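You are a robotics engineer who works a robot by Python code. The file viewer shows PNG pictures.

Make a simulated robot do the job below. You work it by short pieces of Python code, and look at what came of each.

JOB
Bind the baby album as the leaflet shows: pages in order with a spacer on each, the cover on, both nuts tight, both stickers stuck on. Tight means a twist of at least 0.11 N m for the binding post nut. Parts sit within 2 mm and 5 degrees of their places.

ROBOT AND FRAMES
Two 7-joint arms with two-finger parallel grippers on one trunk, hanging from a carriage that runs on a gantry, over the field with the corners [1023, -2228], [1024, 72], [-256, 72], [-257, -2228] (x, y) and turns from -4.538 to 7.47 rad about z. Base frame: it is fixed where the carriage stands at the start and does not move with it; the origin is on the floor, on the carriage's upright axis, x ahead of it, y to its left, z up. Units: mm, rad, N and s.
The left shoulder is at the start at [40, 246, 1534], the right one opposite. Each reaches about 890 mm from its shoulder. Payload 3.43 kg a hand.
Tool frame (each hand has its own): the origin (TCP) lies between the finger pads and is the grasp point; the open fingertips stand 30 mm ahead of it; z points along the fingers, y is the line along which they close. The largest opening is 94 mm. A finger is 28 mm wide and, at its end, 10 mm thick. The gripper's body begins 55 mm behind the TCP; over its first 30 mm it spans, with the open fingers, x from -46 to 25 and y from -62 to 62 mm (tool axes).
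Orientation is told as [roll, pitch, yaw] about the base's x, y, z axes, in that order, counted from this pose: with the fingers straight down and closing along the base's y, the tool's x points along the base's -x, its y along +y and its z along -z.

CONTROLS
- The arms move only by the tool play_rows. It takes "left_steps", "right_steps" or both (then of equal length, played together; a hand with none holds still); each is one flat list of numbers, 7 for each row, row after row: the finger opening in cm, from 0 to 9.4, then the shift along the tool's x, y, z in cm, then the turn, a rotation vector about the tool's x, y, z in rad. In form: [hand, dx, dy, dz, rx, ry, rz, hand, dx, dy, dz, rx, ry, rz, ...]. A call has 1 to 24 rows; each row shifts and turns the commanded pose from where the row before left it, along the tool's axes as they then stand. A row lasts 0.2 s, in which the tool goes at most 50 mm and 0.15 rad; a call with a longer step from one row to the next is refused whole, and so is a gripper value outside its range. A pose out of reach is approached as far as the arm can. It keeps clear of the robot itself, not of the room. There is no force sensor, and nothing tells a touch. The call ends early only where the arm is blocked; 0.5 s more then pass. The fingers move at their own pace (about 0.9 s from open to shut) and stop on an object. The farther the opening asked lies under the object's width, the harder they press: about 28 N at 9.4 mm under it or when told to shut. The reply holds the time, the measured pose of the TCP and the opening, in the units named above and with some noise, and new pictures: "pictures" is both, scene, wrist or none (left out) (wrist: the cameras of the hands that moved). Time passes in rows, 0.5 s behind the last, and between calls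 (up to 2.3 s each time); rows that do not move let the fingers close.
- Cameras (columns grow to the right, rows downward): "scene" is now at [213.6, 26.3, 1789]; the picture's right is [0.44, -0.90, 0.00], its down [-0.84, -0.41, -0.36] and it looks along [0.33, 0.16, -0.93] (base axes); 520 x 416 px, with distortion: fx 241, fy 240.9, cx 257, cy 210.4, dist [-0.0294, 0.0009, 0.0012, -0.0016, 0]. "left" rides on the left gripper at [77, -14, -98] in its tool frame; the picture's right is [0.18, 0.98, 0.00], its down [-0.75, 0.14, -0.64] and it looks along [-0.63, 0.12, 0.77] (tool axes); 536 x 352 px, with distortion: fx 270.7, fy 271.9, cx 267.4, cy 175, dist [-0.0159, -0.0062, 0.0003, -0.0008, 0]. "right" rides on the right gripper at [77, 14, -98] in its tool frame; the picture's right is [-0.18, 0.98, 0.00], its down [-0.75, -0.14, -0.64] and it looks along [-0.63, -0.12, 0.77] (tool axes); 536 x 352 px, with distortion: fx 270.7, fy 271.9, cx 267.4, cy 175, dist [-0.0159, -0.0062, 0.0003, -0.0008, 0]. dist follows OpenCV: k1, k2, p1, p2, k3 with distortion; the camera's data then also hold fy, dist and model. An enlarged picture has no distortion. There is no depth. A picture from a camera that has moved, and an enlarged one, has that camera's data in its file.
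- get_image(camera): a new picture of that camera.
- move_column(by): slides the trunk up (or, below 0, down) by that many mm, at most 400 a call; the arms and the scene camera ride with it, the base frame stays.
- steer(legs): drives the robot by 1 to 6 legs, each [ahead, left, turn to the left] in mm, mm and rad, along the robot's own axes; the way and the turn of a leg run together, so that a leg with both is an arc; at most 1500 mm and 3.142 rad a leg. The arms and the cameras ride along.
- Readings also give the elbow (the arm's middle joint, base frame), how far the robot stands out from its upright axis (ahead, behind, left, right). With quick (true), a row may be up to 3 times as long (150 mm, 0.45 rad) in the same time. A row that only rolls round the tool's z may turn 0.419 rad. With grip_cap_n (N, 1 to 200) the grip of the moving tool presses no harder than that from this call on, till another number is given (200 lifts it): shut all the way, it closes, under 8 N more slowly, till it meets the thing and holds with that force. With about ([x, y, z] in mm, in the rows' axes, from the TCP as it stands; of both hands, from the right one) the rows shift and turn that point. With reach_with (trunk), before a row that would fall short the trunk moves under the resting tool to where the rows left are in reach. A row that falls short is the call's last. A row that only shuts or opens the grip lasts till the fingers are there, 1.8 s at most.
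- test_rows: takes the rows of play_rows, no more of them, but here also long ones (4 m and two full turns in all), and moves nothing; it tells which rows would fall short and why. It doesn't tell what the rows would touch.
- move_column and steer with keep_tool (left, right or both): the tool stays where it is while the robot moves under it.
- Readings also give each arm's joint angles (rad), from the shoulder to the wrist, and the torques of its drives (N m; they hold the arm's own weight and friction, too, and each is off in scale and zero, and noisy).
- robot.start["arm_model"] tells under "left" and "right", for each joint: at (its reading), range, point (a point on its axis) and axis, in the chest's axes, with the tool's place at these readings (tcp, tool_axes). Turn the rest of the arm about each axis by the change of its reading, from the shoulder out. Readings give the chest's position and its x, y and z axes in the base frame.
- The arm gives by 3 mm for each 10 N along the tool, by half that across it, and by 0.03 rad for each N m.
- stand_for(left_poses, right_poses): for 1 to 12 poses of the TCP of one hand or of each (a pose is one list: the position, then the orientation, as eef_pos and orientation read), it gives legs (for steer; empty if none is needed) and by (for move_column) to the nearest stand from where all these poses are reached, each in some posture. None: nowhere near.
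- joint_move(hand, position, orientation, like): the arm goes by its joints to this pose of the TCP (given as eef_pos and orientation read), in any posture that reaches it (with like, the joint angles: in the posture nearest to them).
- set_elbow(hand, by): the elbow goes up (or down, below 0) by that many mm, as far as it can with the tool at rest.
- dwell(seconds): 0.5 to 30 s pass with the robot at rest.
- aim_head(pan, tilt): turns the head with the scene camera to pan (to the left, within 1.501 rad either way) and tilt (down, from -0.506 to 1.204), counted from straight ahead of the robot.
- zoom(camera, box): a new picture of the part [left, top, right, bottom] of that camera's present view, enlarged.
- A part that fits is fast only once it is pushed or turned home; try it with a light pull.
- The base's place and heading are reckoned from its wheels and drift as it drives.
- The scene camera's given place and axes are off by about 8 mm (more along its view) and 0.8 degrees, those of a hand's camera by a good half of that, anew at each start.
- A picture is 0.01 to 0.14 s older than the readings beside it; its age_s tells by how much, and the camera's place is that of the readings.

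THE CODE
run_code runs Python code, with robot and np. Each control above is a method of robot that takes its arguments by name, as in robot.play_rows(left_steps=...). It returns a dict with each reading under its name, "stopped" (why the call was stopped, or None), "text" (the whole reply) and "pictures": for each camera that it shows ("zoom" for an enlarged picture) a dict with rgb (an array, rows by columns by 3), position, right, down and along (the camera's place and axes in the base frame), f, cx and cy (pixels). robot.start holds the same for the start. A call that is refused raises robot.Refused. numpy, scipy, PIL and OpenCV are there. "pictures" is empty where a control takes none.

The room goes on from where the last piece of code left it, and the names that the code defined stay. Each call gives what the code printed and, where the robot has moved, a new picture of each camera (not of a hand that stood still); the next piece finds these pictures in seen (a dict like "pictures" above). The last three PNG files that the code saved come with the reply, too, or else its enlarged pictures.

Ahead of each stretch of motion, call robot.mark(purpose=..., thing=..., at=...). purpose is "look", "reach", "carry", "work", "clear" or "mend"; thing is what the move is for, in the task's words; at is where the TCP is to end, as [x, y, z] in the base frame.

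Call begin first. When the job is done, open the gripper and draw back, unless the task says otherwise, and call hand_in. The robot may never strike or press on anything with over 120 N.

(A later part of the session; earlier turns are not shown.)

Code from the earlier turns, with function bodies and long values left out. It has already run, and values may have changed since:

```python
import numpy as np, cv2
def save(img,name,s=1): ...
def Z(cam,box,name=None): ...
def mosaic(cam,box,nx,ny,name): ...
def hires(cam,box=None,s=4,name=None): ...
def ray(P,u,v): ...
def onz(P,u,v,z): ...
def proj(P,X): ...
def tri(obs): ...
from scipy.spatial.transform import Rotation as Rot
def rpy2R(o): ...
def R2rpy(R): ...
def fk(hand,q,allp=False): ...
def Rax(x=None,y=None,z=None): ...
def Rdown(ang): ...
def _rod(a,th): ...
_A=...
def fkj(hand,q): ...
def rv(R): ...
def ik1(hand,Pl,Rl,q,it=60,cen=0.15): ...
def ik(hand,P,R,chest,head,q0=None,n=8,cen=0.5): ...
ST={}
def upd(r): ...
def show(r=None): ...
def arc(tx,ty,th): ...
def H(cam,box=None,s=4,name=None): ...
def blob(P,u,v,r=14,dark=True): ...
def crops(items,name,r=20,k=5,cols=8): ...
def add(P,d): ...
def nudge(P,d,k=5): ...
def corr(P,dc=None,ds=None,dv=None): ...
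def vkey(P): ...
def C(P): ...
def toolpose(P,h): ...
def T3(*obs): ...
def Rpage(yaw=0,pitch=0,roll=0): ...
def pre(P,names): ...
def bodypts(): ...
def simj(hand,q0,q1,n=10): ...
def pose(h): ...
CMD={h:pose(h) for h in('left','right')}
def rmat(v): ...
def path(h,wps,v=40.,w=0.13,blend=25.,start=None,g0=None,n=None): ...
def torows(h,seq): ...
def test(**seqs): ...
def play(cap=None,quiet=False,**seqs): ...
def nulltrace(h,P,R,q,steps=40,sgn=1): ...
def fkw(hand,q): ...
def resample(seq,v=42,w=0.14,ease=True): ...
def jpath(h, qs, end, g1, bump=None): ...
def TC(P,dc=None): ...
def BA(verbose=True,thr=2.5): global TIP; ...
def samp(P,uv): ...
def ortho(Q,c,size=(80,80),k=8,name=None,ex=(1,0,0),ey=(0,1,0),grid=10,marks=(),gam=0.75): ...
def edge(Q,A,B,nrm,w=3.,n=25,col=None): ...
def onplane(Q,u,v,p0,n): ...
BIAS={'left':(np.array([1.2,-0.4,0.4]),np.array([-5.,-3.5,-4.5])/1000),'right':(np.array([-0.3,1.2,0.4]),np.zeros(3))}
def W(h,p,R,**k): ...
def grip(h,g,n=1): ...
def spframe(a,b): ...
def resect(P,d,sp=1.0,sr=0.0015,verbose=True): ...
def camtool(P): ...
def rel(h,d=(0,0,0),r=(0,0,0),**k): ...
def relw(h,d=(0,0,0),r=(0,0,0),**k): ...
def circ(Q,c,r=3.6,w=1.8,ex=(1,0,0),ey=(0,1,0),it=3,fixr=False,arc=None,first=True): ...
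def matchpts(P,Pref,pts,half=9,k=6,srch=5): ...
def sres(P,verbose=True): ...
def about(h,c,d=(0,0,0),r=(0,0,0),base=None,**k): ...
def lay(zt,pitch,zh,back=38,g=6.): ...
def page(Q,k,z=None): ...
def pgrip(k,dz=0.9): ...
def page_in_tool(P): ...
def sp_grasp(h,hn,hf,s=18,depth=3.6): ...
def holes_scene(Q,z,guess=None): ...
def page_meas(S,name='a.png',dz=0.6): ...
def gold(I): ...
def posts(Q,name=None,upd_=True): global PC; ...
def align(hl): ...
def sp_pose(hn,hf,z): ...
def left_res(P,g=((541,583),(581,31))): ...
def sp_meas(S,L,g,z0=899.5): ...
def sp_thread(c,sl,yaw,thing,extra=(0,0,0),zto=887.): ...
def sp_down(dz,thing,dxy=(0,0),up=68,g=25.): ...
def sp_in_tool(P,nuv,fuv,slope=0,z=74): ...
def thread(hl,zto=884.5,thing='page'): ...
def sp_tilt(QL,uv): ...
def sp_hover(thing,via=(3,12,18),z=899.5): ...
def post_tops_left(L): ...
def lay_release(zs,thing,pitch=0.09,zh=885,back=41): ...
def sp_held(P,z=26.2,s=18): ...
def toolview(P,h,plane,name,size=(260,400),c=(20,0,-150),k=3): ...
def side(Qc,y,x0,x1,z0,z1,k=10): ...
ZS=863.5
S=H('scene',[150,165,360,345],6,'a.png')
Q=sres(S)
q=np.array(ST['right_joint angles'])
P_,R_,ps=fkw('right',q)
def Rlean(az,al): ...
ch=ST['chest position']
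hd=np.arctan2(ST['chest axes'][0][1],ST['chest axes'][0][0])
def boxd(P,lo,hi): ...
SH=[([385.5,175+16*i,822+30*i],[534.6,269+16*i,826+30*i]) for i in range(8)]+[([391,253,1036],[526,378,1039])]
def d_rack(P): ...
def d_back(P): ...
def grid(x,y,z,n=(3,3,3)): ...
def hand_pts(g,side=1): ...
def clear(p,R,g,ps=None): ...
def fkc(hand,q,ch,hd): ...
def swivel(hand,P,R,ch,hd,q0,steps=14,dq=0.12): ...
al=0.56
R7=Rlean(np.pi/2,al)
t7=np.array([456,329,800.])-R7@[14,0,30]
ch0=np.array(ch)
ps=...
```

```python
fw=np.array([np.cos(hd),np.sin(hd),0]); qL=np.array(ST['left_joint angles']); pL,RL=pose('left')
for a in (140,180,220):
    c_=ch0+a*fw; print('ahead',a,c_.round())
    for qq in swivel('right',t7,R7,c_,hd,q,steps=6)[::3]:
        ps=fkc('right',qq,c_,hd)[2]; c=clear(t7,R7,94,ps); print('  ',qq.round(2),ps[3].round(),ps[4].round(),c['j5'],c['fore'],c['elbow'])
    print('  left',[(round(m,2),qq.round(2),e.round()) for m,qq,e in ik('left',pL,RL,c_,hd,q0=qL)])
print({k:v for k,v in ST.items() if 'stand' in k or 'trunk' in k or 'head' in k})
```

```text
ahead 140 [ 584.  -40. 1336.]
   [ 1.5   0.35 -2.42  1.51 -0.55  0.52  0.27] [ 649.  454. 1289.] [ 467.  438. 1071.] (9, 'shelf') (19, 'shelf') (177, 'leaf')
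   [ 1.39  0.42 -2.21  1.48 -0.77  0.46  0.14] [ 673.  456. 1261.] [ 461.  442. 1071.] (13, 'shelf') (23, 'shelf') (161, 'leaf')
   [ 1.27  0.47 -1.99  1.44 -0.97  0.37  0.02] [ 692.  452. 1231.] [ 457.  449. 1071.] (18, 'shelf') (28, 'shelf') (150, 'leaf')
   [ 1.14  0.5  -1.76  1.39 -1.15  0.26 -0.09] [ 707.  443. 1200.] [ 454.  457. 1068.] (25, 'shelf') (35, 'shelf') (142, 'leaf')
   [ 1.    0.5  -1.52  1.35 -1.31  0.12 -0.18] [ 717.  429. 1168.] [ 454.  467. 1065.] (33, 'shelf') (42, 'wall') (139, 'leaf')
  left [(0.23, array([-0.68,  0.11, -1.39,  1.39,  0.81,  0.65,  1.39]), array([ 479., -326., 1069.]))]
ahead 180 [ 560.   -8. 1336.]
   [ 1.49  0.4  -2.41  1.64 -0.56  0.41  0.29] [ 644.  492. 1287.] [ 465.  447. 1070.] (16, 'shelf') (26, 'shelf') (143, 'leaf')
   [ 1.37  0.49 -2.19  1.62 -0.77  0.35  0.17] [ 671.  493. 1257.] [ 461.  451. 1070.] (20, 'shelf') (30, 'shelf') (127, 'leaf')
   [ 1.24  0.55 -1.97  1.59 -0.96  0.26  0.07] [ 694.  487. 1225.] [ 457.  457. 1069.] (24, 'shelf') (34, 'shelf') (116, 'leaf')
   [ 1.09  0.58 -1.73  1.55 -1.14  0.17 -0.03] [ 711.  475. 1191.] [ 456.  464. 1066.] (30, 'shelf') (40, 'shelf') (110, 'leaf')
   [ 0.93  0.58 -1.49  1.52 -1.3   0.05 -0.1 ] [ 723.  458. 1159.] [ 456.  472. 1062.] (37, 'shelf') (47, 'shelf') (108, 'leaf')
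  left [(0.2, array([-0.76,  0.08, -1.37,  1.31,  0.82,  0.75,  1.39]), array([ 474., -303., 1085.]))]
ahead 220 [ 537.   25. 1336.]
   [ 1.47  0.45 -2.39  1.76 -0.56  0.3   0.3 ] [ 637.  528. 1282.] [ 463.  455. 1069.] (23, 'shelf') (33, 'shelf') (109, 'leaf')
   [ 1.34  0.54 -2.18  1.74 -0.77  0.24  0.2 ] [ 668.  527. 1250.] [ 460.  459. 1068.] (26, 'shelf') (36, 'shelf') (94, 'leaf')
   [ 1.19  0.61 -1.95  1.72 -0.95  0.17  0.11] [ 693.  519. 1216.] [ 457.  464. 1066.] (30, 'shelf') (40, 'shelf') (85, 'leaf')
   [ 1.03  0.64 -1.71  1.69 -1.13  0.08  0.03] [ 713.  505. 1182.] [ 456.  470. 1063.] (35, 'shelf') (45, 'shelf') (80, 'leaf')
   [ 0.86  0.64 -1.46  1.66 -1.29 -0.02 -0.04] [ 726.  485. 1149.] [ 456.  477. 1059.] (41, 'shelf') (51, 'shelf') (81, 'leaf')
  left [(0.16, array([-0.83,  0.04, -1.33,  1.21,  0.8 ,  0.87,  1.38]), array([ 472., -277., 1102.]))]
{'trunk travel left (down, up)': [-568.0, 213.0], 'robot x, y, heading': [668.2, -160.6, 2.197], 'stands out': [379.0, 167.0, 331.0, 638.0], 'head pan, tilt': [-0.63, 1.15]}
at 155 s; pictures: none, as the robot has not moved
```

```python
from scipy.optimize import minimize
ch1=ch0+180*fw
def wp(c,az,al,**k):
    R=Rlean(az,al); return dict(p=np.array(c,float)-R@[14,0,30],R=R,**k)
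def mincl(p,R,g,extra=None):
    P=np.vstack(list(hand_pts(g).values())+([] if extra is None else [extra]))@R.T+p; a,b=d_rack(P); c,d=d_back(P); m=min(a.min(),b.min(),c.min(),d.min())
    P=p+np.outer([-105,-128,-150,-190],R[:,2]); r=np.array([38,38,38,52]); a,b=d_rack(P); c,d=d_back(P)
    return min(m,(np.min([a,b,c,d],0)-r).min())
p_start=pose('right')[0]+180*fw; R_start=Rdown(0)
ph=t7-40*R7[:,2]
def entry(x):
    return [wp([x[0],x[1],x[2]],x[3]/100,x[4]/100,g=32,b=40),wp([x[5],x[6],x[7]],x[8]/100,x[9]/100,g=40,b=30),dict(p=ph,R=R7,g=94,v=22)]
def cost(x,show=False):
    s=path('right',entry(x),start=(p_start,R_start),g0=32,v=36,w=0.13,n=30); c=np.array([mincl(*r) for r in s])
    if show: print(c.round())
    ln=sum(max(np.linalg.norm(b[0]-a[0])/40,np.linalg.norm(rv(a[1].T@b[1]))/.13) for a,b in zip(s[:-1],s[1:]))
    return np.sum(np.exp(-(c-12)/6))+0.5*ln
x0=[545,440,930,70,15,462,400,905,145,40]
print(cost(x0,True)); r=minimize(cost,x0,method='Powell',options=dict(maxfev=700,xtol=.05,ftol=1e-3)); xe=r.x; print(xe.round(),cost(xe,True))
s=path('right',entry(xe),start=(p_start,R_start),g0=32,v=36,w=0.13); qq=q.copy()
for p,R,g in s:
    o=ik('right',p,R,ch1,hd,q0=qq); qq=o[0][1]; c=clear(p,R,g,fkc('right',qq,ch1,hd)[2]); print(p.round(),round(g),qq.round(2),sorted([(v[0],k,v[1]) for k,v in c.items()])[:3])
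```

```text
[66. 58. 50. 42. 34. 26. 19. 12.  7.  2.  0.  3.  3.  2.  1.  1.  1.  0.  1.  1.  3.  4.  4.  7.  8.  9. 10. 11. 11.  8.]
98.88473270016428
[68. 65. 63. 60. 58. 56. 54. 53. 52. 50. 50. 51. 52. 54. 55. 53. 48. 44. 40. 36. 32. 29. 25. 19. 12. 15. 15. 16. 15.  8.]
[1023.  545. 1076.   96.  -15.  470.  411.  879.  160.   34.] 18.06506249877607
[670. 433. 968.] 32 [ 1.58  1.34 -1.99  2.32 -1.27 -0.28  1.52] [(68, 'fing', 'leaf'), (87, 'rail', 'leaf'), (88, 'box', 'wall')]
[702. 442. 980.] 32 [ 1.51  1.47 -1.87  2.33 -1.33 -0.26  1.34] [(65, 'fing', 'leaf'), (85, 'rail', 'leaf'), (109, 'box', 'leaf')]
[734. 451. 993.] 32 [ 1.13  1.58 -1.44  2.34 -1.37 -0.23  1.15] [(63, 'fing', 'leaf'), (83, 'rail', 'leaf'), (110, 'box', 'leaf')]
[ 766.  460. 1006.] 32 [-0.07  1.92 -0.44  2.36 -0.99 -0.13  1.02] [(61, 'fing', 'leaf'), (81, 'rail', 'leaf'), (111, 'box', 'leaf')]
[ 798.  469. 1018.] 32 [ 0.08  2.02 -0.64  2.34 -0.91 -0.08  0.84] [(59, 'fing', 'leaf'), (80, 'rail', 'leaf'), (112, 'box', 'leaf')]
[ 830.  478. 1031.] 32 [ 0.25  2.06 -0.8   2.32 -0.91 -0.03  0.65] [(57, 'fing', 'leaf'), (79, 'rail', 'leaf'), (107, 'cam', 'leaf')]
[ 862.  487. 1044.] 32 [ 0.38  2.11 -0.93  2.28 -0.91  0.01  0.46] [(55, 'fing', 'leaf'), (78, 'rail', 'leaf'), (101, 'cam', 'leaf')]
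[ 894.  496. 1056.] 32 [ 0.47  2.16 -1.02  2.23 -0.91  0.05  0.27] [(54, 'fing', 'leaf'), (78, 'rail', 'leaf'), (95, 'cam', 'leaf')]
[ 926.  505. 1069.] 32 [ 0.54  2.2  -1.09  2.17 -0.92  0.09  0.09] [(52, 'fing', 'leaf'), (78, 'rail', 'leaf'), (90, 'cam', 'leaf')]
[ 958.  514. 1081.] 32 [ 0.59  2.24 -1.14  2.1  -0.92  0.13 -0.1 ] [(51, 'fing', 'leaf'), (79, 'rail', 'leaf'), (85, 'cam', 'leaf')]
[ 988.  523. 1093.] 32 [ 0.62  2.26 -1.17  2.03 -0.92  0.18 -0.27] [(50, 'fing', 'leaf'), (80, 'cam', 'leaf'), (80, 'rail', 'leaf')]
[ 993.  525. 1096.] 32 [ 0.62  2.26 -1.17  2.01 -0.91  0.2  -0.35] [(50, 'fing', 'leaf'), (76, 'cam', 'leaf'), (80, 'rail', 'leaf')]
[ 971.  520. 1088.] 33 [ 0.59  2.24 -1.14  2.05 -0.92  0.18 -0.34] [(51, 'fing', 'leaf'), (71, 'cam', 'leaf'), (80, 'rail', 'leaf')]
[ 938.  513. 1077.] 33 [ 0.53  2.21 -1.08  2.11 -0.92  0.16 -0.28] [(52, 'fing', 'leaf'), (66, 'cam', 'leaf'), (80, 'rail', 'leaf')]
[ 905.  505. 1065.] 34 [ 0.46  2.17 -1.01  2.16 -0.92  0.14 -0.22] [(54, 'fing', 'leaf'), (62, 'cam', 'leaf'), (80, 'rail', 'leaf')]
[ 872.  498. 1053.] 34 [ 0.37  2.13 -0.91  2.2  -0.92  0.13 -0.16] [(55, 'fing', 'leaf'), (57, 'cam', 'leaf'), (80, 'rail', 'leaf')]
[ 839.  491. 1042.] 35 [ 0.24  2.08 -0.78  2.23 -0.92  0.11 -0.1 ] [(53, 'cam', 'leaf'), (57, 'fing', 'leaf'), (80, 'rail', 'leaf')]
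[ 806.  483. 1030.] 35 [ 0.08  2.04 -0.62  2.25 -0.92  0.1  -0.04] [(49, 'cam', 'leaf'), (59, 'fing', 'leaf'), (80, 'rail', 'leaf')]
[ 774.  476. 1019.] 36 [-0.11  2.01 -0.42  2.26 -0.93  0.09  0.01] [(45, 'cam', 'leaf'), (60, 'fing', 'leaf'), (81, 'rail', 'leaf')]
[ 741.  468. 1007.] 36 [-0.35  1.99 -0.18  2.26 -0.93  0.08  0.06] [(41, 'cam', 'leaf'), (62, 'fing', 'leaf'), (81, 'rail', 'leaf')]
[708. 461. 995.] 36 [-0.6   2.03  0.05  2.24 -0.9   0.09  0.12] [(37, 'cam', 'leaf'), (64, 'fing', 'leaf'), (81, 'rail', 'leaf')]
[675. 454. 984.] 37 [-0.79  2.12  0.2   2.22 -0.83  0.11  0.17] [(33, 'cam', 'leaf'), (66, 'fing', 'leaf'), (82, 'rail', 'leaf')]
[642. 446. 972.] 37 [-0.92  2.23  0.3   2.18 -0.76  0.13  0.23] [(30, 'cam', 'leaf'), (68, 'fing', 'leaf'), (74, 'box', 'wall')]
[609. 439. 961.] 38 [-1.02  2.33  0.37  2.14 -0.7   0.16  0.27] [(27, 'cam', 'leaf'), (44, 'box', 'wall'), (52, 'rail', 'wall')]
[576. 432. 949.] 38 [-1.11  2.43  0.44  2.08 -0.65  0.2   0.3 ] [(20, 'box', 'wall'), (24, 'cam', 'leaf'), (31, 'fing', 'wall')]
Traceback (most recent call last):
  File "code107", line 23, in <module>
    o=ik('right',p,R,ch1,hd,q0=qq); qq=o[0][1]; c=clear(p,R,g,fkc('right',qq,ch1,hd)[2]); print(p.round(),round(g),qq.round(2),sorted([(v[0],k,v[1]) for k,v in c.items()])[:3])
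                                       ~^^^
IndexError: list index out of range
at 155 s; pictures: none, as the robot has not moved
```

```python
def dense(K,n=9):
    out=[]
    for a,b in zip(K[:-1],K[1:]):
        r=rv(a[1].T@b[1])
        for s in np.arange(n)/n: out.append((a[0]*(1-s)+b[0]*s,a[1]@rmat(s*r),a[2]*(1-s)+b[2]*s))
    return out+[K[-1]]
def mincl(p,R,g,extra=None,soft=False):
    P=np.vstack(list(hand_pts(g).values())+([] if extra is None else [extra]))@R.T+p; a,b=d_rack(P); c,d=d_back(P); v=[a.min(),b.min(),c.min(),d.min()]
    P=p+np.outer([-105,-128,-150,-190],R[:,2]); r=np.array([38,38,38,52]); a,b=d_rack(P); c,d=d_back(P); v.append((np.min([a,b,c,d],0)-r).min())
    return np.sum(np.exp(-(np.array(v)-14)/6)) if soft else min(v)
def entry(x):
    return [wp(x[0:3],x[3]/100,x[4]/100,g=32,b=25),wp(x[5:8],x[8]/100,x[9]/100,g=32,b=20),wp(x[10:13],np.pi/2,x[13]/100,g=45,b=10),dict(p=ph,R=R7,g=94,v=16)]
def cost(x):
    K=[(p_start,R_start,32)]+[(w['p'],w['R'],w['g']) for w in entry(x)]; s=dense(K,7)
    ln=sum(max(np.linalg.norm(b[0]-a[0])/40,np.linalg.norm(rv(a[1].T@b[1]))/.13) for a,b in zip(K[:-1],K[1:]))
    return sum(mincl(*r,soft=True) for r in s)+0.8*ln
x0=np.array([560,450,915,60,5,475,425,895,135,20,457,385,870,42.])
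r=minimize(cost,x0,method='L-BFGS-B',bounds=[(v-45,v+45) for v in x0],options=dict(maxiter=25,eps=.5)); xe=r.x; print(xe.round(),r.fun)
def report(s,qq,chx,extra=None):
    for p,R,g in s:
        o=ik('right',p,R,chx,hd,q0=qq); qq=o[0][1]; c=clear(p,R,g,fkc('right',qq,chx,hd)[2]); print(p.round(),round(g),qq.round(2),sorted([(v[0],k,v[1]) for k,v in c.items()])[:3],'' if extra is None else round(mincl(p,R,g,extra)))
    return qq
s=path('right',entry(xe),start=(p_start,R_start),g0=32,v=36,w=0.13); report(s,q,ch1)
```

```text
[573. 487. 960.  50.  11. 450. 470. 940. 126.   9. 467. 430. 913.  31.] 30.652616777924766
[643. 435. 965.] 32 [ 1.61  1.25 -2.02  2.28 -1.23 -0.26  1.54] [(63, 'box', 'wall'), (64, 'fing', 'leaf'), (83, 'flange', 'wall')] 
[620. 448. 972.] 32 [ 1.65  1.2  -2.03  2.24 -1.21 -0.2   1.42] [(52, 'box', 'wall'), (55, 'fing', 'leaf'), (69, 'rail', 'wall')] 
[598. 462. 980.] 32 [ 1.68  1.15 -2.03  2.18 -1.18 -0.14  1.3 ] [(46, 'box', 'wall'), (47, 'fing', 'leaf'), (59, 'rail', 'wall')] 
[577. 474. 987.] 32 [ 1.71  1.1  -2.04  2.12 -1.16 -0.09  1.18] [(40, 'fing', 'leaf'), (48, 'box', 'wall'), (54, 'rail', 'wall')] 
[556. 479. 989.] 32 [ 1.72  1.04 -2.04  2.08 -1.14 -0.05  1.08] [(37, 'fing', 'leaf'), (49, 'box', 'wall'), (49, 'rail', 'wall')] 
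[535. 477. 986.] 32 [ 1.72  0.96 -2.05  2.04 -1.13 -0.02  0.98] [(38, 'fing', 'leaf'), (43, 'rail', 'wall'), (46, 'box', 'wall')] 
[516. 473. 983.] 32 [ 1.72  0.89 -2.06  2.   -1.11 -0.    0.89] [(39, 'rail', 'wall'), (40, 'fing', 'leaf'), (43, 'box', 'shelf')] 
[496. 469. 980.] 32 [ 1.71  0.82 -2.06  1.96 -1.1   0.02  0.8 ] [(38, 'box', 'shelf'), (39, 'rail', 'wall'), (41, 'cam', 'leaf')] 
[477. 465. 976.] 32 [ 1.71  0.74 -2.07  1.92 -1.09  0.04  0.7 ] [(34, 'box', 'shelf'), (36, 'cam', 'leaf'), (42, 'rail', 'shelf')] 
[460. 461. 973.] 32 [ 1.7   0.68 -2.07  1.87 -1.08  0.06  0.61] [(32, 'box', 'shelf'), (33, 'cam', 'leaf'), (43, 'rail', 'shelf')] 
[453. 454. 967.] 34 [ 1.69  0.65 -2.07  1.84 -1.08  0.09  0.5 ] [(28, 'box', 'shelf'), (29, 'cam', 'leaf'), (43, 'rail', 'shelf')] 
[456. 444. 959.] 38 [ 1.66  0.66 -2.06  1.83 -1.07  0.14  0.37] [(25, 'box', 'shelf'), (25, 'cam', 'leaf'), (42, 'rail', 'shelf')] 
[463. 432. 951.] 42 [ 1.63  0.67 -2.06  1.81 -1.06  0.2   0.24] [(22, 'cam', 'leaf'), (23, 'box', 'shelf'), (41, 'rail', 'wall')] 
[466. 421. 941.] 48 [ 1.59  0.66 -2.06  1.79 -1.05  0.23  0.17] [(20, 'cam', 'leaf'), (21, 'box', 'shelf'), (35, 'rail', 'wall')] 
[465. 411. 930.] 55 [ 1.55  0.65 -2.05  1.77 -1.04  0.25  0.16] [(18, 'box', 'shelf'), (19, 'cam', 'leaf'), (29, 'flange', 'shelf')] 
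[463. 401. 918.] 62 [ 1.51  0.64 -2.04  1.75 -1.03  0.26  0.15] [(16, 'box', 'shelf'), (19, 'cam', 'leaf'), (25, 'flange', 'shelf')] 
[461. 390. 907.] 69 [ 1.47  0.63 -2.03  1.73 -1.02  0.27  0.14] [(17, 'box', 'shelf'), (18, 'cam', 'leaf'), (22, 'rail', 'wall')] 
[460. 380. 895.] 76 [ 1.43  0.62 -2.02  1.7  -1.01  0.29  0.12] [(16, 'box', 'shelf'), (18, 'cam', 'leaf'), (21, 'fing', 'wall')] 
[458. 370. 884.] 83 [ 1.39  0.6  -2.01  1.68 -0.99  0.3   0.11] [(15, 'box', 'shelf'), (16, 'fing', 'wall'), (18, 'cam', 'leaf')] 
[457. 359. 872.] 90 [ 1.35  0.59 -2.    1.65 -0.98  0.32  0.1 ] [(11, 'fing', 'wall'), (14, 'box', 'shelf'), (17, 'cam', 'leaf')] 
[456. 354. 867.] 94 [ 1.33  0.58 -2.    1.63 -0.98  0.33  0.09] [(8, 'fing', 'wall'), (12, 'box', 'shelf'), (16, 'cam', 'leaf')]
at 155 s; pictures: none, as the robot has not moved
```

```python
STAND3=list(ST['robot x, y, heading']); pL0=pose('left')
robot.mark(purpose='reach',thing='sixth spacer',at=list(p_start))
r=upd(robot.steer(legs=[[180,0,0]],keep_tool='left')); print(r['text'][:1500]); show()
print('left moved',pose('left')[0]-pL0[0],rv(pose('left')[1]@pL0[1].T))
```

```text
time: 159.6
left_eef_pos: [713.3, 48.4, 883.7]
left_orientation: [-1.477, 0.0, -3.141]
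left_finger_gap: 6.9
left_joint angles: [-0.723, 0.077, -1.431, 1.295, 0.897, 0.723, 1.438]
left_joint torques: [-11.01, -5.57, -6.74, 4.13, -0.4, 0.85, -0.01]
left_elbow: [468.2, -293.7, 1079.6]
right_eef_pos: [651.7, 429.4, 961.7]
right_orientation: [0.0, -0.001, -3.135]
right_finger_gap: 31.9
right_joint angles: [1.653, 1.274, -2.1, 2.309, -1.21, -0.279, 1.599]
right_joint torques: [8.57, -0.48, 4.1, 2.45, -0.04, -0.1, 0.21]
right_elbow: [915.3, 456.8, 1329.3]
trunk travel left (down, up): [-569.0, 212.0]
robot x, y, heading: [557.2, -9.5, 2.194]
stands out: [379.0, 306.0, 314.0, 638.0]
chest position: [558.7, -7.6, 1334.9]
chest axes: [[-0.5852, 0.8109, -0.0002], [-0.8109, -0.5852, 0.0], [-0.0001, 0.0001, 1.0]]
head pan, tilt: [-0.63, 1.15]
t 159.6 stopped None
left [713.3  48.4 883.7] [-1.477  0.    -3.141] 6.9 q [-0.723  0.077 -1.431  1.295  0.897  0.723  1.438] elbow [ 468.2 -293.7 1079.6]
right [651.7 429.4 961.7] [ 0.    -0.001 -3.135] 31.9 q [ 1.653  1.274 -2.1    2.309 -1.21  -0.279  1.599] elbow [ 915.3  456.8 1329.3]
base [557.2, -9.5, 2.194] chest [558.7, -7.6, 1334.9]
left moved [-1.3  1.3  0.5] [-0.001  0.002 -0.001]
at 160 s; pictures: scene, right
```

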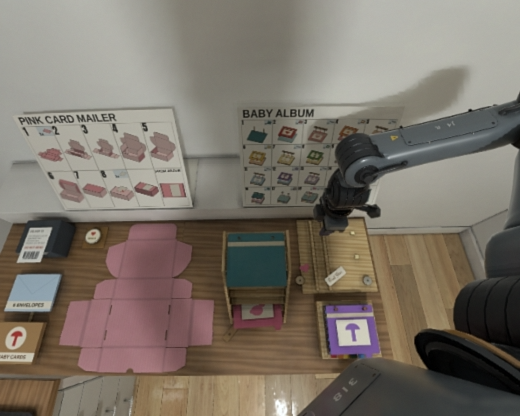

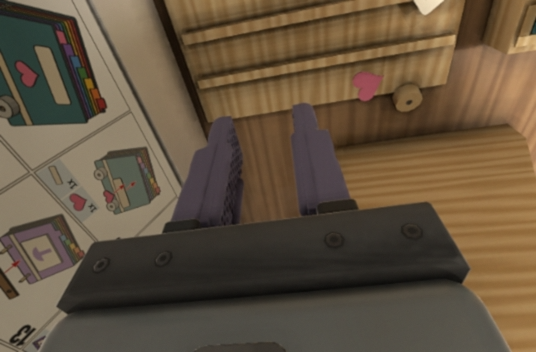

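```python
def rebase(h):
    p,R=pose(h); CMD[h]=(p-BIAS[h][0],rmat(-BIAS[h][1])@R)
BIAS['right']=(np.array([0.,1.4,0.6]),np.array([0.004,0.004,0.]))
oldL=CMD['left']; rebase('right'); print(CMD['right'],oldL)
HB1=H('right',[335,50,445,130],8,'a.png')
SB=H('scene',[210,215,390,375],6,'b.png')
LF1=H('right',[0,0,200,260],4,'c.png')
```

```text
(array([651.7, 428. , 961.1]), array([[ 1.   ,  0.007,  0.003],
       [ 0.007, -1.   , -0.004],
       [ 0.003,  0.004, -1.   ]])) (array([715.543,  45.201, 882.042]), array([[ 1.   , -0.004, -0.006],
       [ 0.006, -0.089,  0.996],
       [-0.005, -0.996, -0.089]]))
at 160 s; pictures: a.png, b.png, c.png
```

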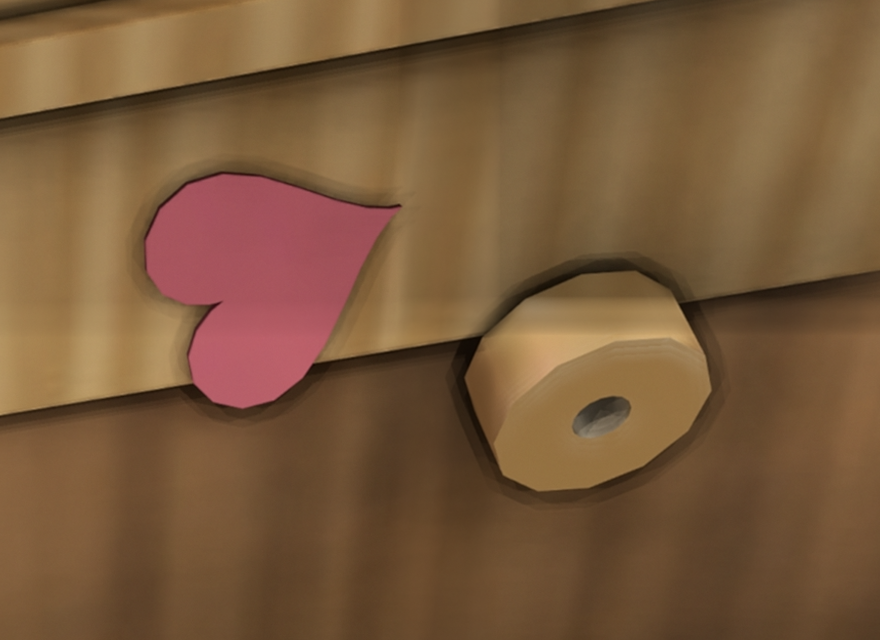

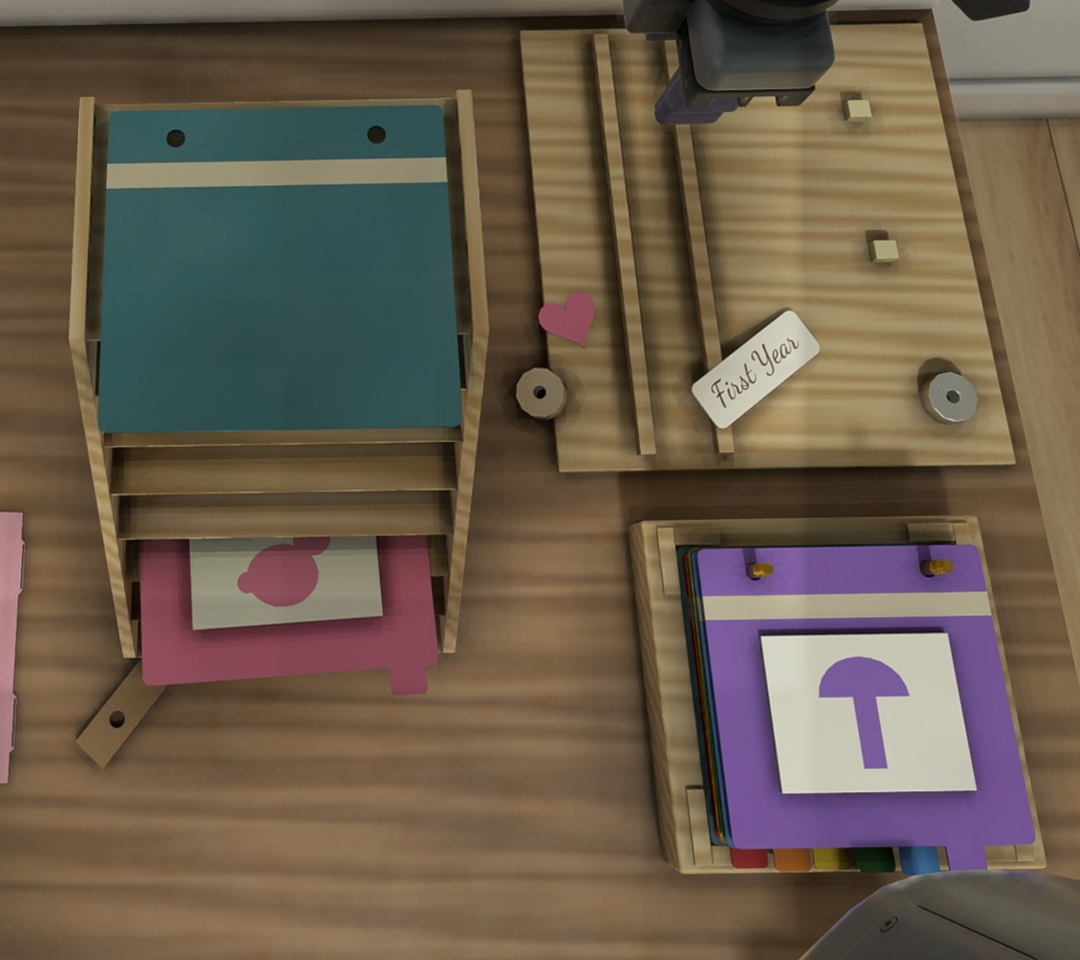

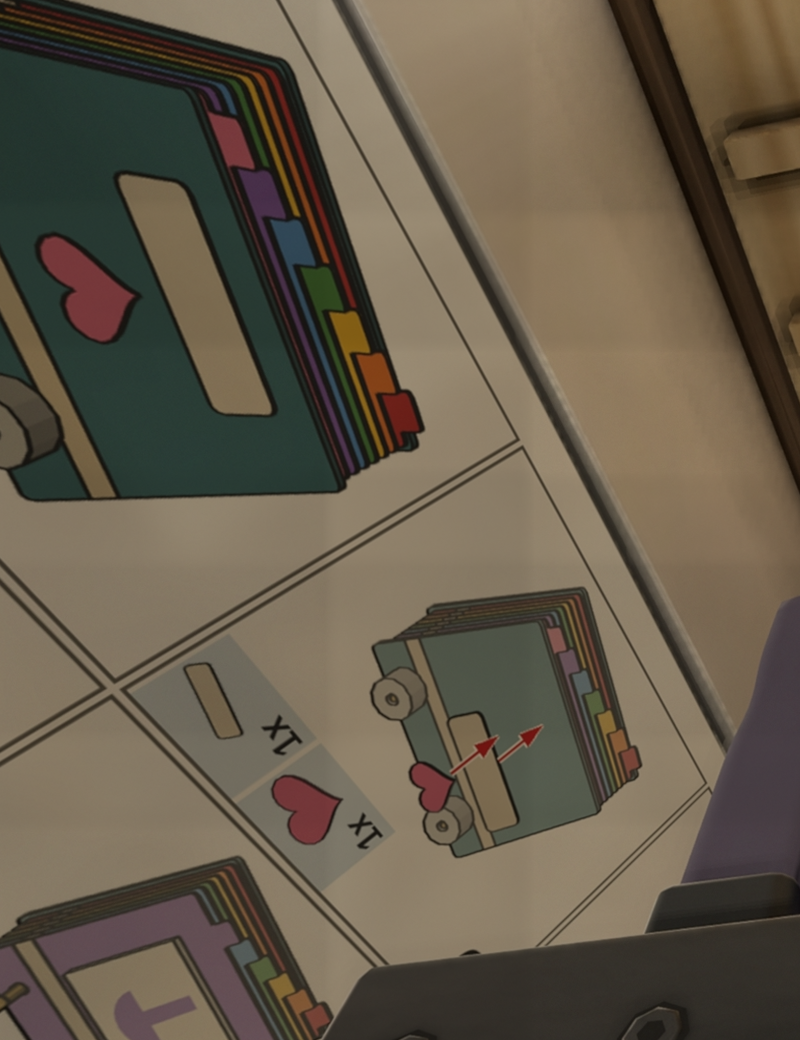

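```python
xe2=xe.copy(); xe2[0:3]=[570,468,935]; xe2[3]=48; xe2[5:8]=[470,458,932]
E=entry(xe2); k=0.42
pm=E[2]['p']*(1-k)+ph*k; Rm=Rlean(np.pi/2,xe[13]/100*(1-k)+al*k)
ws=[W('right',e['p'],e['R'],g=e['g'],b=e['b']) for e in E[:3]]+[W('right',pm,Rm,g=70,v=22)]
s=path('right',ws,v=38,w=0.135)
print([round(mincl(p+BIAS['right'][0],R,g)) for p,R,g in s],pm)
r=test(right=s)
if 'short' not in r['text']:
    robot.mark(purpose='reach',thing='sixth spacer',at=list(t7)); play(right=s)
    Rr=H('right',[100,0,440,240],3,'a.png'); S=H('scene',[200,90,410,300],5,'b.png')
```

```text
[60, 45, 35, 31, 30, 27, 23, 23, 21, 20, 20, 20, 21, 19, 17, 18] [462.205 395.726 912.543]
16 rows: every row is in reach
NOTE ["right joints allow a turn about the tool's z of: [2.967, -3.316]"]
right at [462.4 397.7 913.1] gap 70.3 err [0.2 3.4 1.2] [ 5.  11.3  0.6] q [ 1.52  0.64 -2.06  1.75 -1.    0.27  0.15] elbow [713.9, 509.6, 1306.7] chest [558.6, -7.4, 1334.5]
at 163 s; pictures: scene, right, a.png, b.png
```

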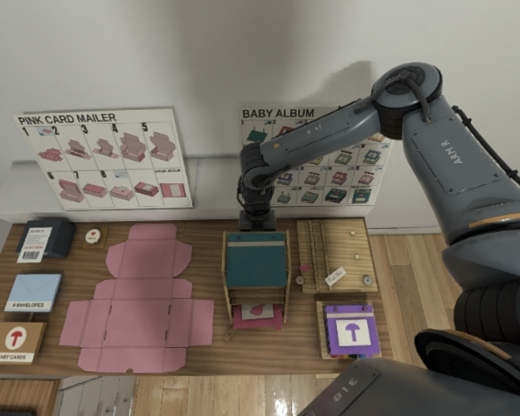

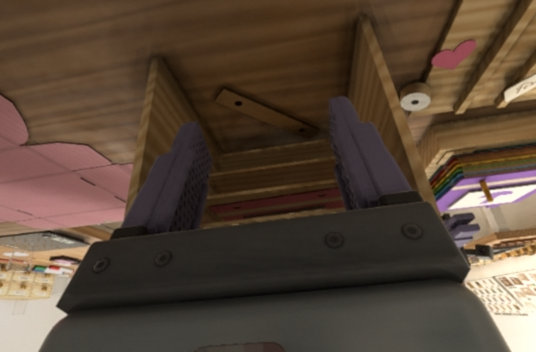

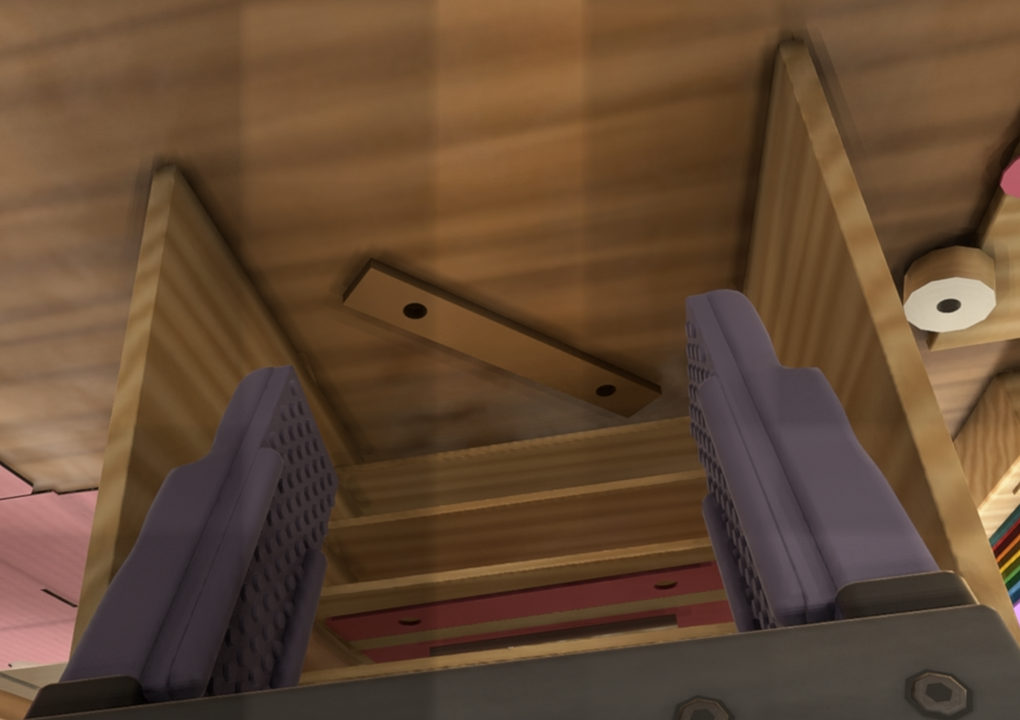

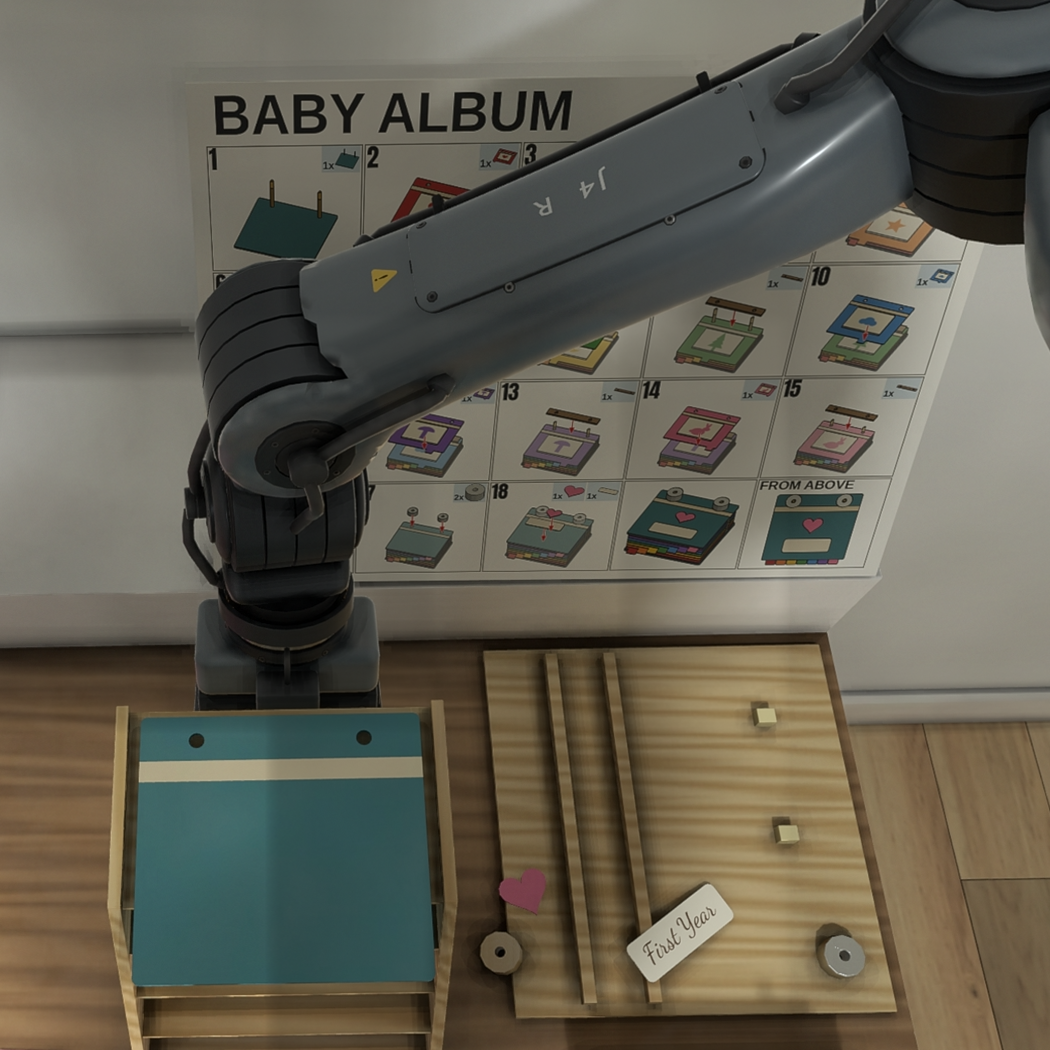

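```python
FA2=H('scene',[345,182,383,207],24,'c.png')
Rr=H('right',[130,0,410,240],5,'a.png'); Qr=C(Rr)
h1=circ(Qr,np.array([430.5,322.5,803.6]),r=3.7,w=2.5); h2=circ(Qr,np.array([485.4,264.3,803.6]),r=3.7,w=2.5); print(h1,h2,np.linalg.norm(h1[0]-h2[0]))
im=Rr['rgb'].copy()
def ln(im,Qc,a,b,col=(0,255,255)):
    u=proj(Qc,np.array([a,b],float)); cv2.line(im,tuple(int(v) for v in u[0]),tuple(int(v) for v in u[1]),col,1)
for lo,hi in SH[:4]: ln(im,Qr,[lo[0],hi[1],hi[2]],hi); ln(im,Qr,[lo[0],hi[1],lo[2]],[hi[0],hi[1],lo[2]])
for x in (385.5,534.6): ln(im,Qr,[x,384,800],[x,384,930]); ln(im,Qr,[x,384,800],[x,260,800])
for h in(h1,h2):
    u,v=proj(Qr,h[0]); cv2.circle(im,(int(u),int(v)),3,(255,0,0),1)
save(im,'a.png')
```

```text
(array([428.939, 322.085, 803.6  ]), 3.71, 0.02) (array([484.773, 264.072, 803.6  ]), 3.71, 0.03) 80.51614555931624
at 163 s; pictures: c.png, a.png
```

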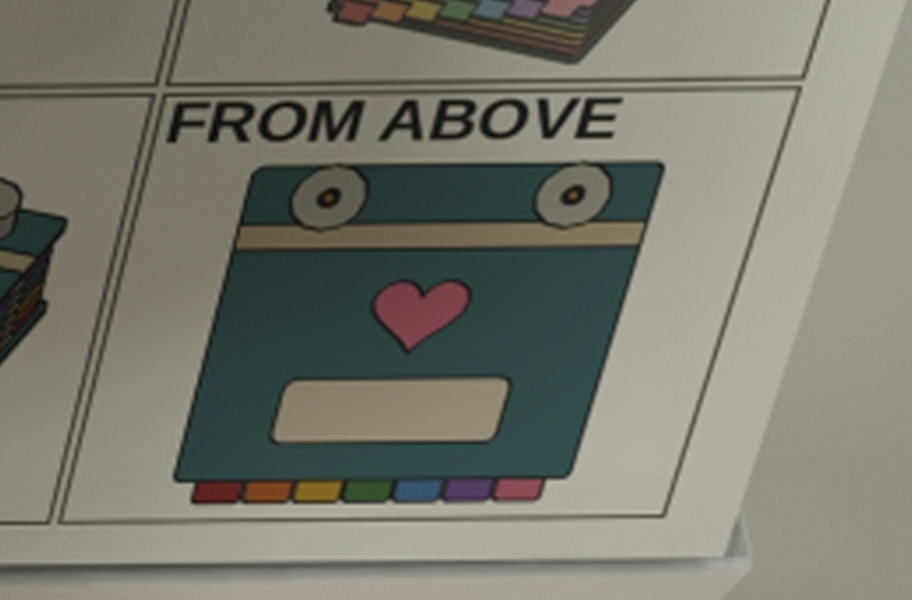

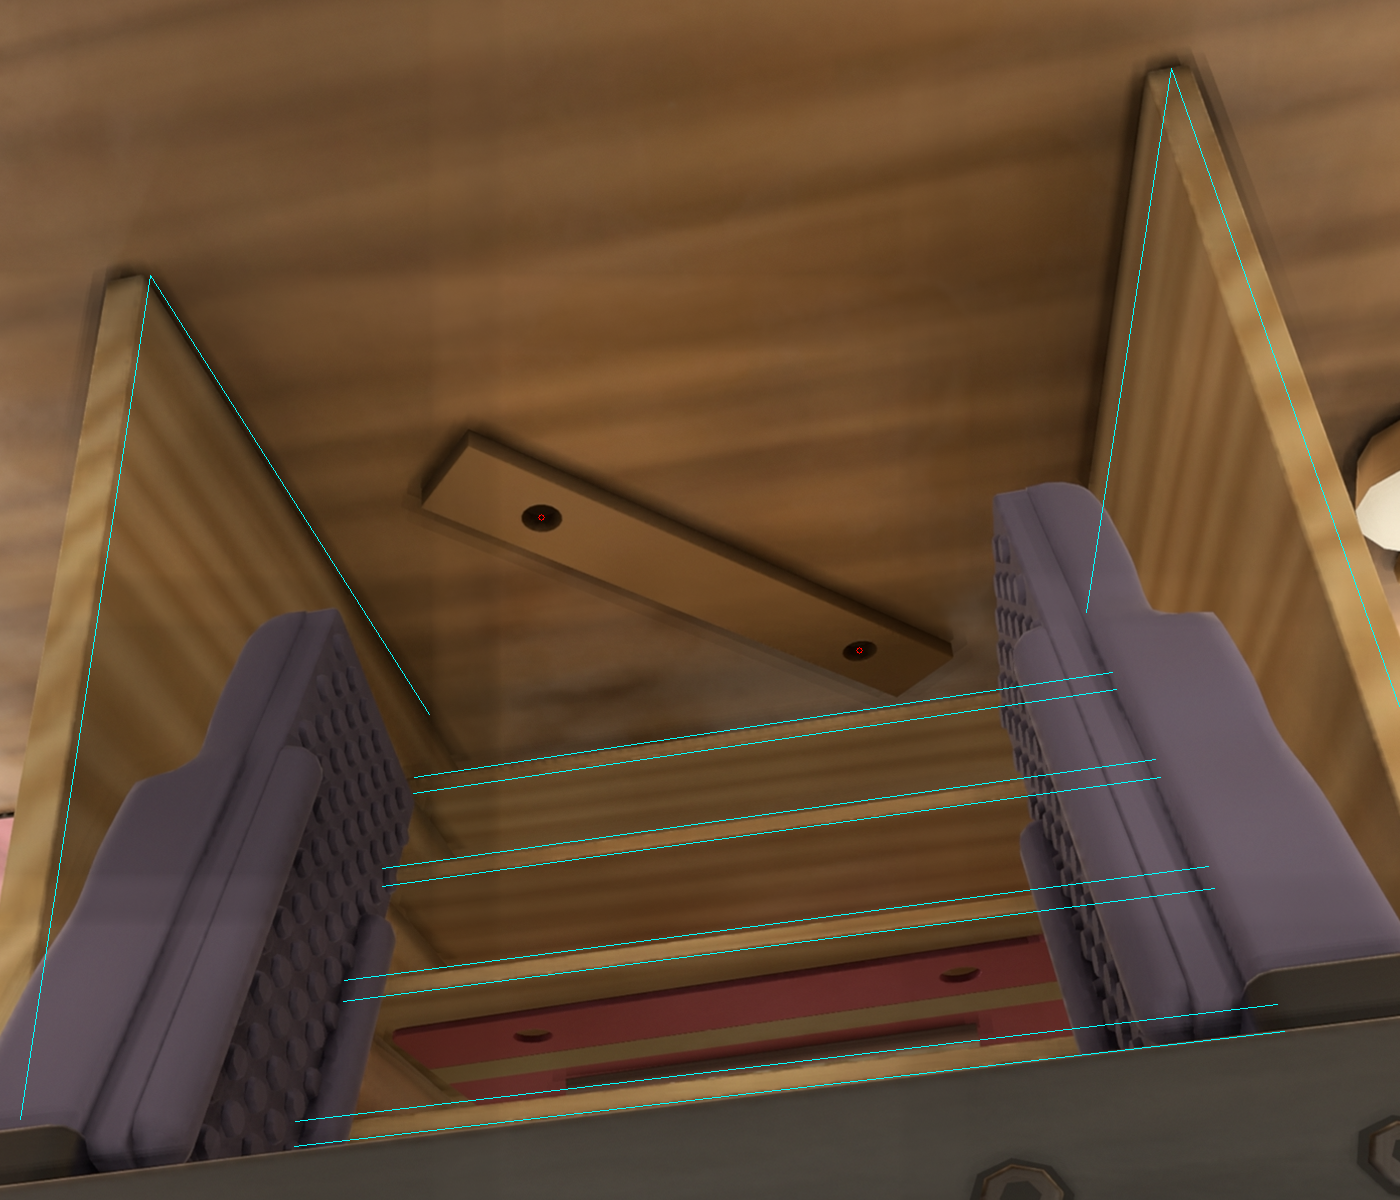

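```python
BIAS['right']=(np.array([0.2,2.6,1.0]),np.array([0.005,0.008,0.]))
al=0.62; R7=Rlean(np.pi/2,al); t7=np.array([455.3,323.5,801.4])-R7@[14,0,30]; ph=t7-40*R7[:,2]+[0,-2,0]
s=path('right',[W('right',ph,Rlean(np.pi/2,0.59),g=94,b=12,v=24),W('right',t7,R7,g=94,v=13)])
report([(p+BIAS['right'][0],R,g) for p,R,g in s],np.array(ST['right_joint angles']),ch1)
r=test(right=s)
if 'short' not in r['text']:
    robot.mark(purpose='reach',thing='sixth spacer',at=list(t7)); play(right=s)
    Rr=H('right',[110,20,430,240],4,'a.png')
    print(ST['right_joint torques'])
```

```text
[461. 389. 905.] 74 [ 1.47  0.62 -2.03  1.72 -1.02  0.29  0.13] [(17, 'cam', 'leaf'), (18, 'box', 'shelf'), (21, 'fing', 'wall')] 
[459. 373. 889.] 83 [ 1.41  0.6  -2.02  1.68 -1.    0.32  0.11] [(15, 'box', 'shelf'), (17, 'cam', 'leaf'), (17, 'fing', 'wall')] 
[456. 357. 873.] 90 [ 1.35  0.58 -2.    1.63 -0.98  0.36  0.09] [(10, 'fing', 'wall'), (14, 'box', 'shelf'), (16, 'cam', 'leaf')] 
[455. 347. 861.] 94 [ 1.31  0.56 -2.    1.6  -0.97  0.37  0.08] [(8, 'fing', 'wall'), (11, 'box', 'shelf'), (15, 'cam', 'leaf')] 
[455. 340. 850.] 94 [ 1.28  0.55 -1.99  1.58 -0.97  0.36  0.07] [(7, 'fing', 'wall'), (12, 'box', 'shelf'), (14, 'cam', 'leaf')] 
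[455. 333. 839.] 94 [ 1.25  0.54 -1.98  1.56 -0.96  0.35  0.06] [(7, 'fing', 'wall'), (11, 'box', 'shelf'), (13, 'cam', 'leaf')] 
[455. 330. 834.] 94 [ 1.23  0.53 -1.98  1.55 -0.96  0.35  0.05] [(7, 'fing', 'wall'), (10, 'box', 'shelf'), (13, 'cam', 'leaf')] 
7 rows: every row is in reach
NOTE ["right joints allow a turn about the tool's z of: [3.142, -3.316]"]
right at [453.8 330.1 834.4] gap 93.9 err [-1.3  3.2  1.4] [10.   3.9  4.7] q [ 1.3   0.52 -2.09  1.58 -0.87  0.37  0.11] elbow [680.5, 490.1, 1241.6] chest [558.5, -5.8, 1334.0]
[14.74, 0.79, 4.8, 2.32, -0.09, 0.39, 0.15]
at 165 s; pictures: scene, right, a.png
```

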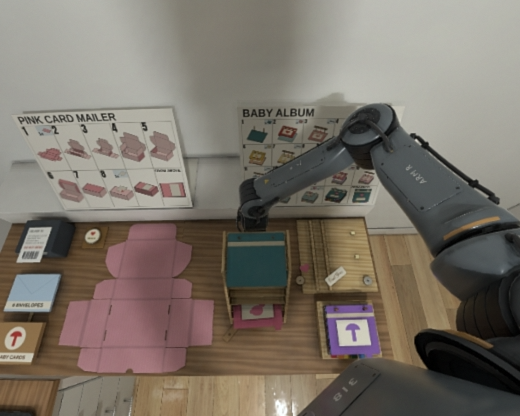

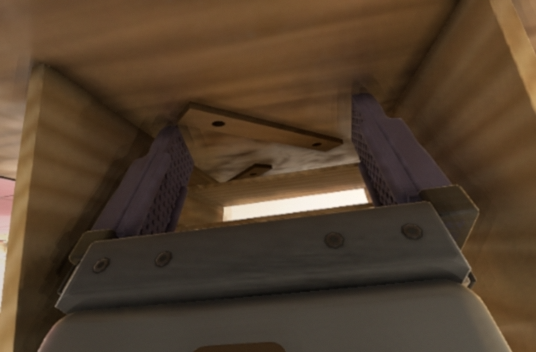

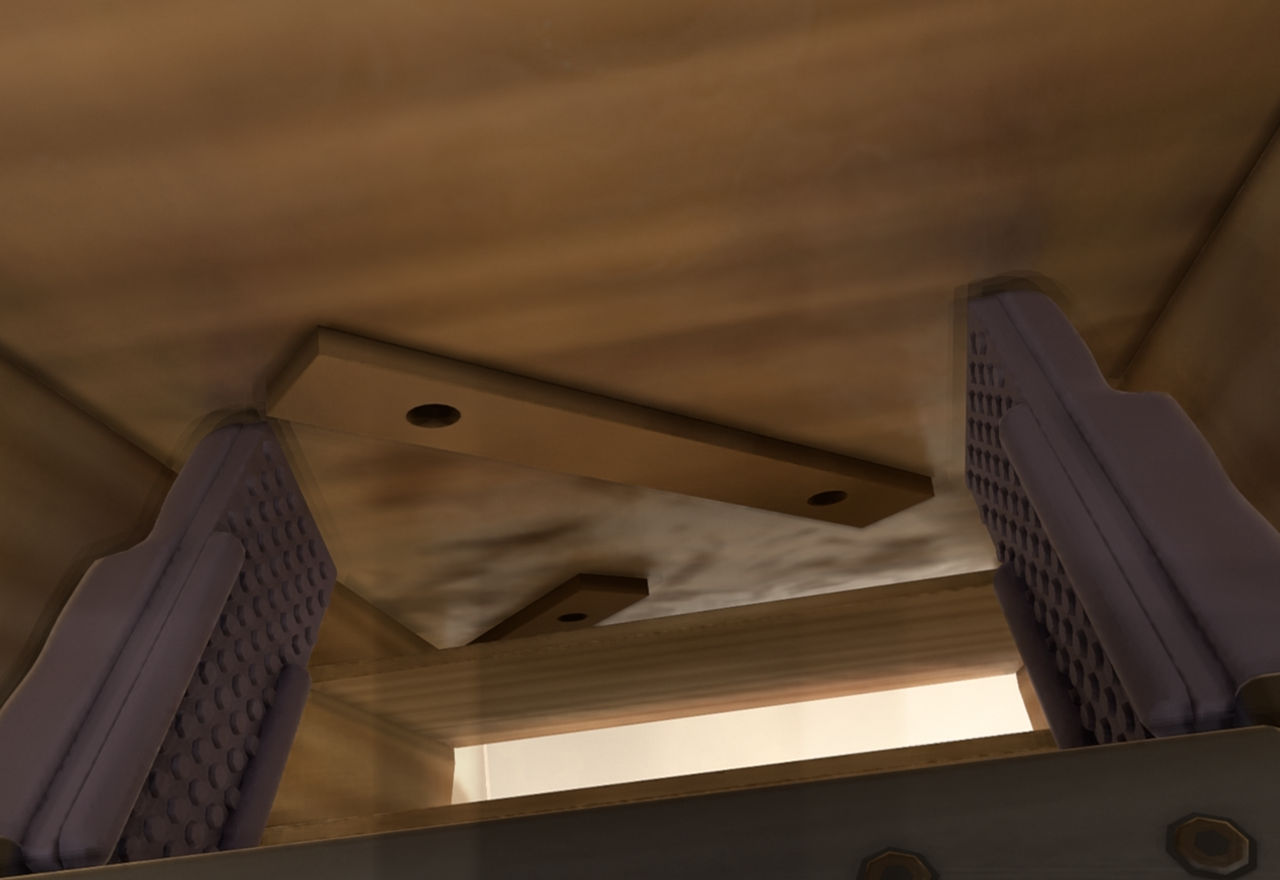

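```python
Qr=C(Rr); p,R=pose('right'); print('corners',p+R@[14,-47,30],p+R@[14,47,30])
for z in (803.6,804.6,805.6):
    h1=circ(Qr,onz(Qr,433,415,z),r=3.7,w=1.5); h2=circ(Qr,onz(Qr,826,497,z),r=3.7,w=1.5); hg=onz(Qr,572,617,z)
    cs=[onz(Qr,u,v,z) for u,v in((266,414),(320,356),(932,497),(863,527))]
    print(z,h1,h2,round(np.linalg.norm(h1[0]-h2[0]),2),hg,'len',np.linalg.norm(cs[0]-cs[3]).round(1),np.linalg.norm(cs[1]-cs[2]).round(1),cs[0])
```

```text
corners [406.961 324.007 801.628] [500.96  324.447 802.012]
803.6 (array([429.631, 321.834, 803.6  ]), 3.71, 0.02) (array([485.356, 264.123, 803.6  ]), 3.67, 0.04) 80.22 [426.051 208.603 803.6  ] len 120.3 119.8 [409.364 330.335 803.6  ]
804.6 (array([430.221, 323.779, 804.6  ]), 3.66, 0.01) (array([485.135, 266.915, 804.6  ]), 3.62, 0.04) 79.05 [426.694 212.199 804.6  ] len 118.6 118.1 [410.251 332.153 804.6  ]
805.6 (array([430.811, 325.725, 805.6  ]), 3.6, 0.01) (array([484.913, 269.708, 805.6  ]), 3.57, 0.04) 77.88 [427.338 215.796 805.6  ] len 116.8 116.3 [411.138 333.972 805.6  ]
at 165 s; pictures: none, as the robot has not moved
```

```python
s=path('right',[relw('right',[0.8,-0.5,-2.4],t=1.0)],n=2); s+=[(s[-1][0],s[-1][1],0.)]
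robot.mark(purpose='reach',thing='sixth spacer',at=list(s[-1][0])); play(right=s)
Rr=H('right',[190,40,350,180],7,'a.png')
```

```text
NOTE ["right joints allow a turn about the tool's z of: [3.142, -3.316]"]
right at [455.7 329.  832. ] gap 16.9 err [-0.2  2.6  1.4] [ 5.   7.2 -3.6] q [ 1.3   0.52 -2.08  1.58 -0.86  0.37  0.1 ] elbow [681.9, 493.1, 1234.2] chest [558.5, -5.7, 1334.0]
at 167 s; pictures: scene, right, a.png
```

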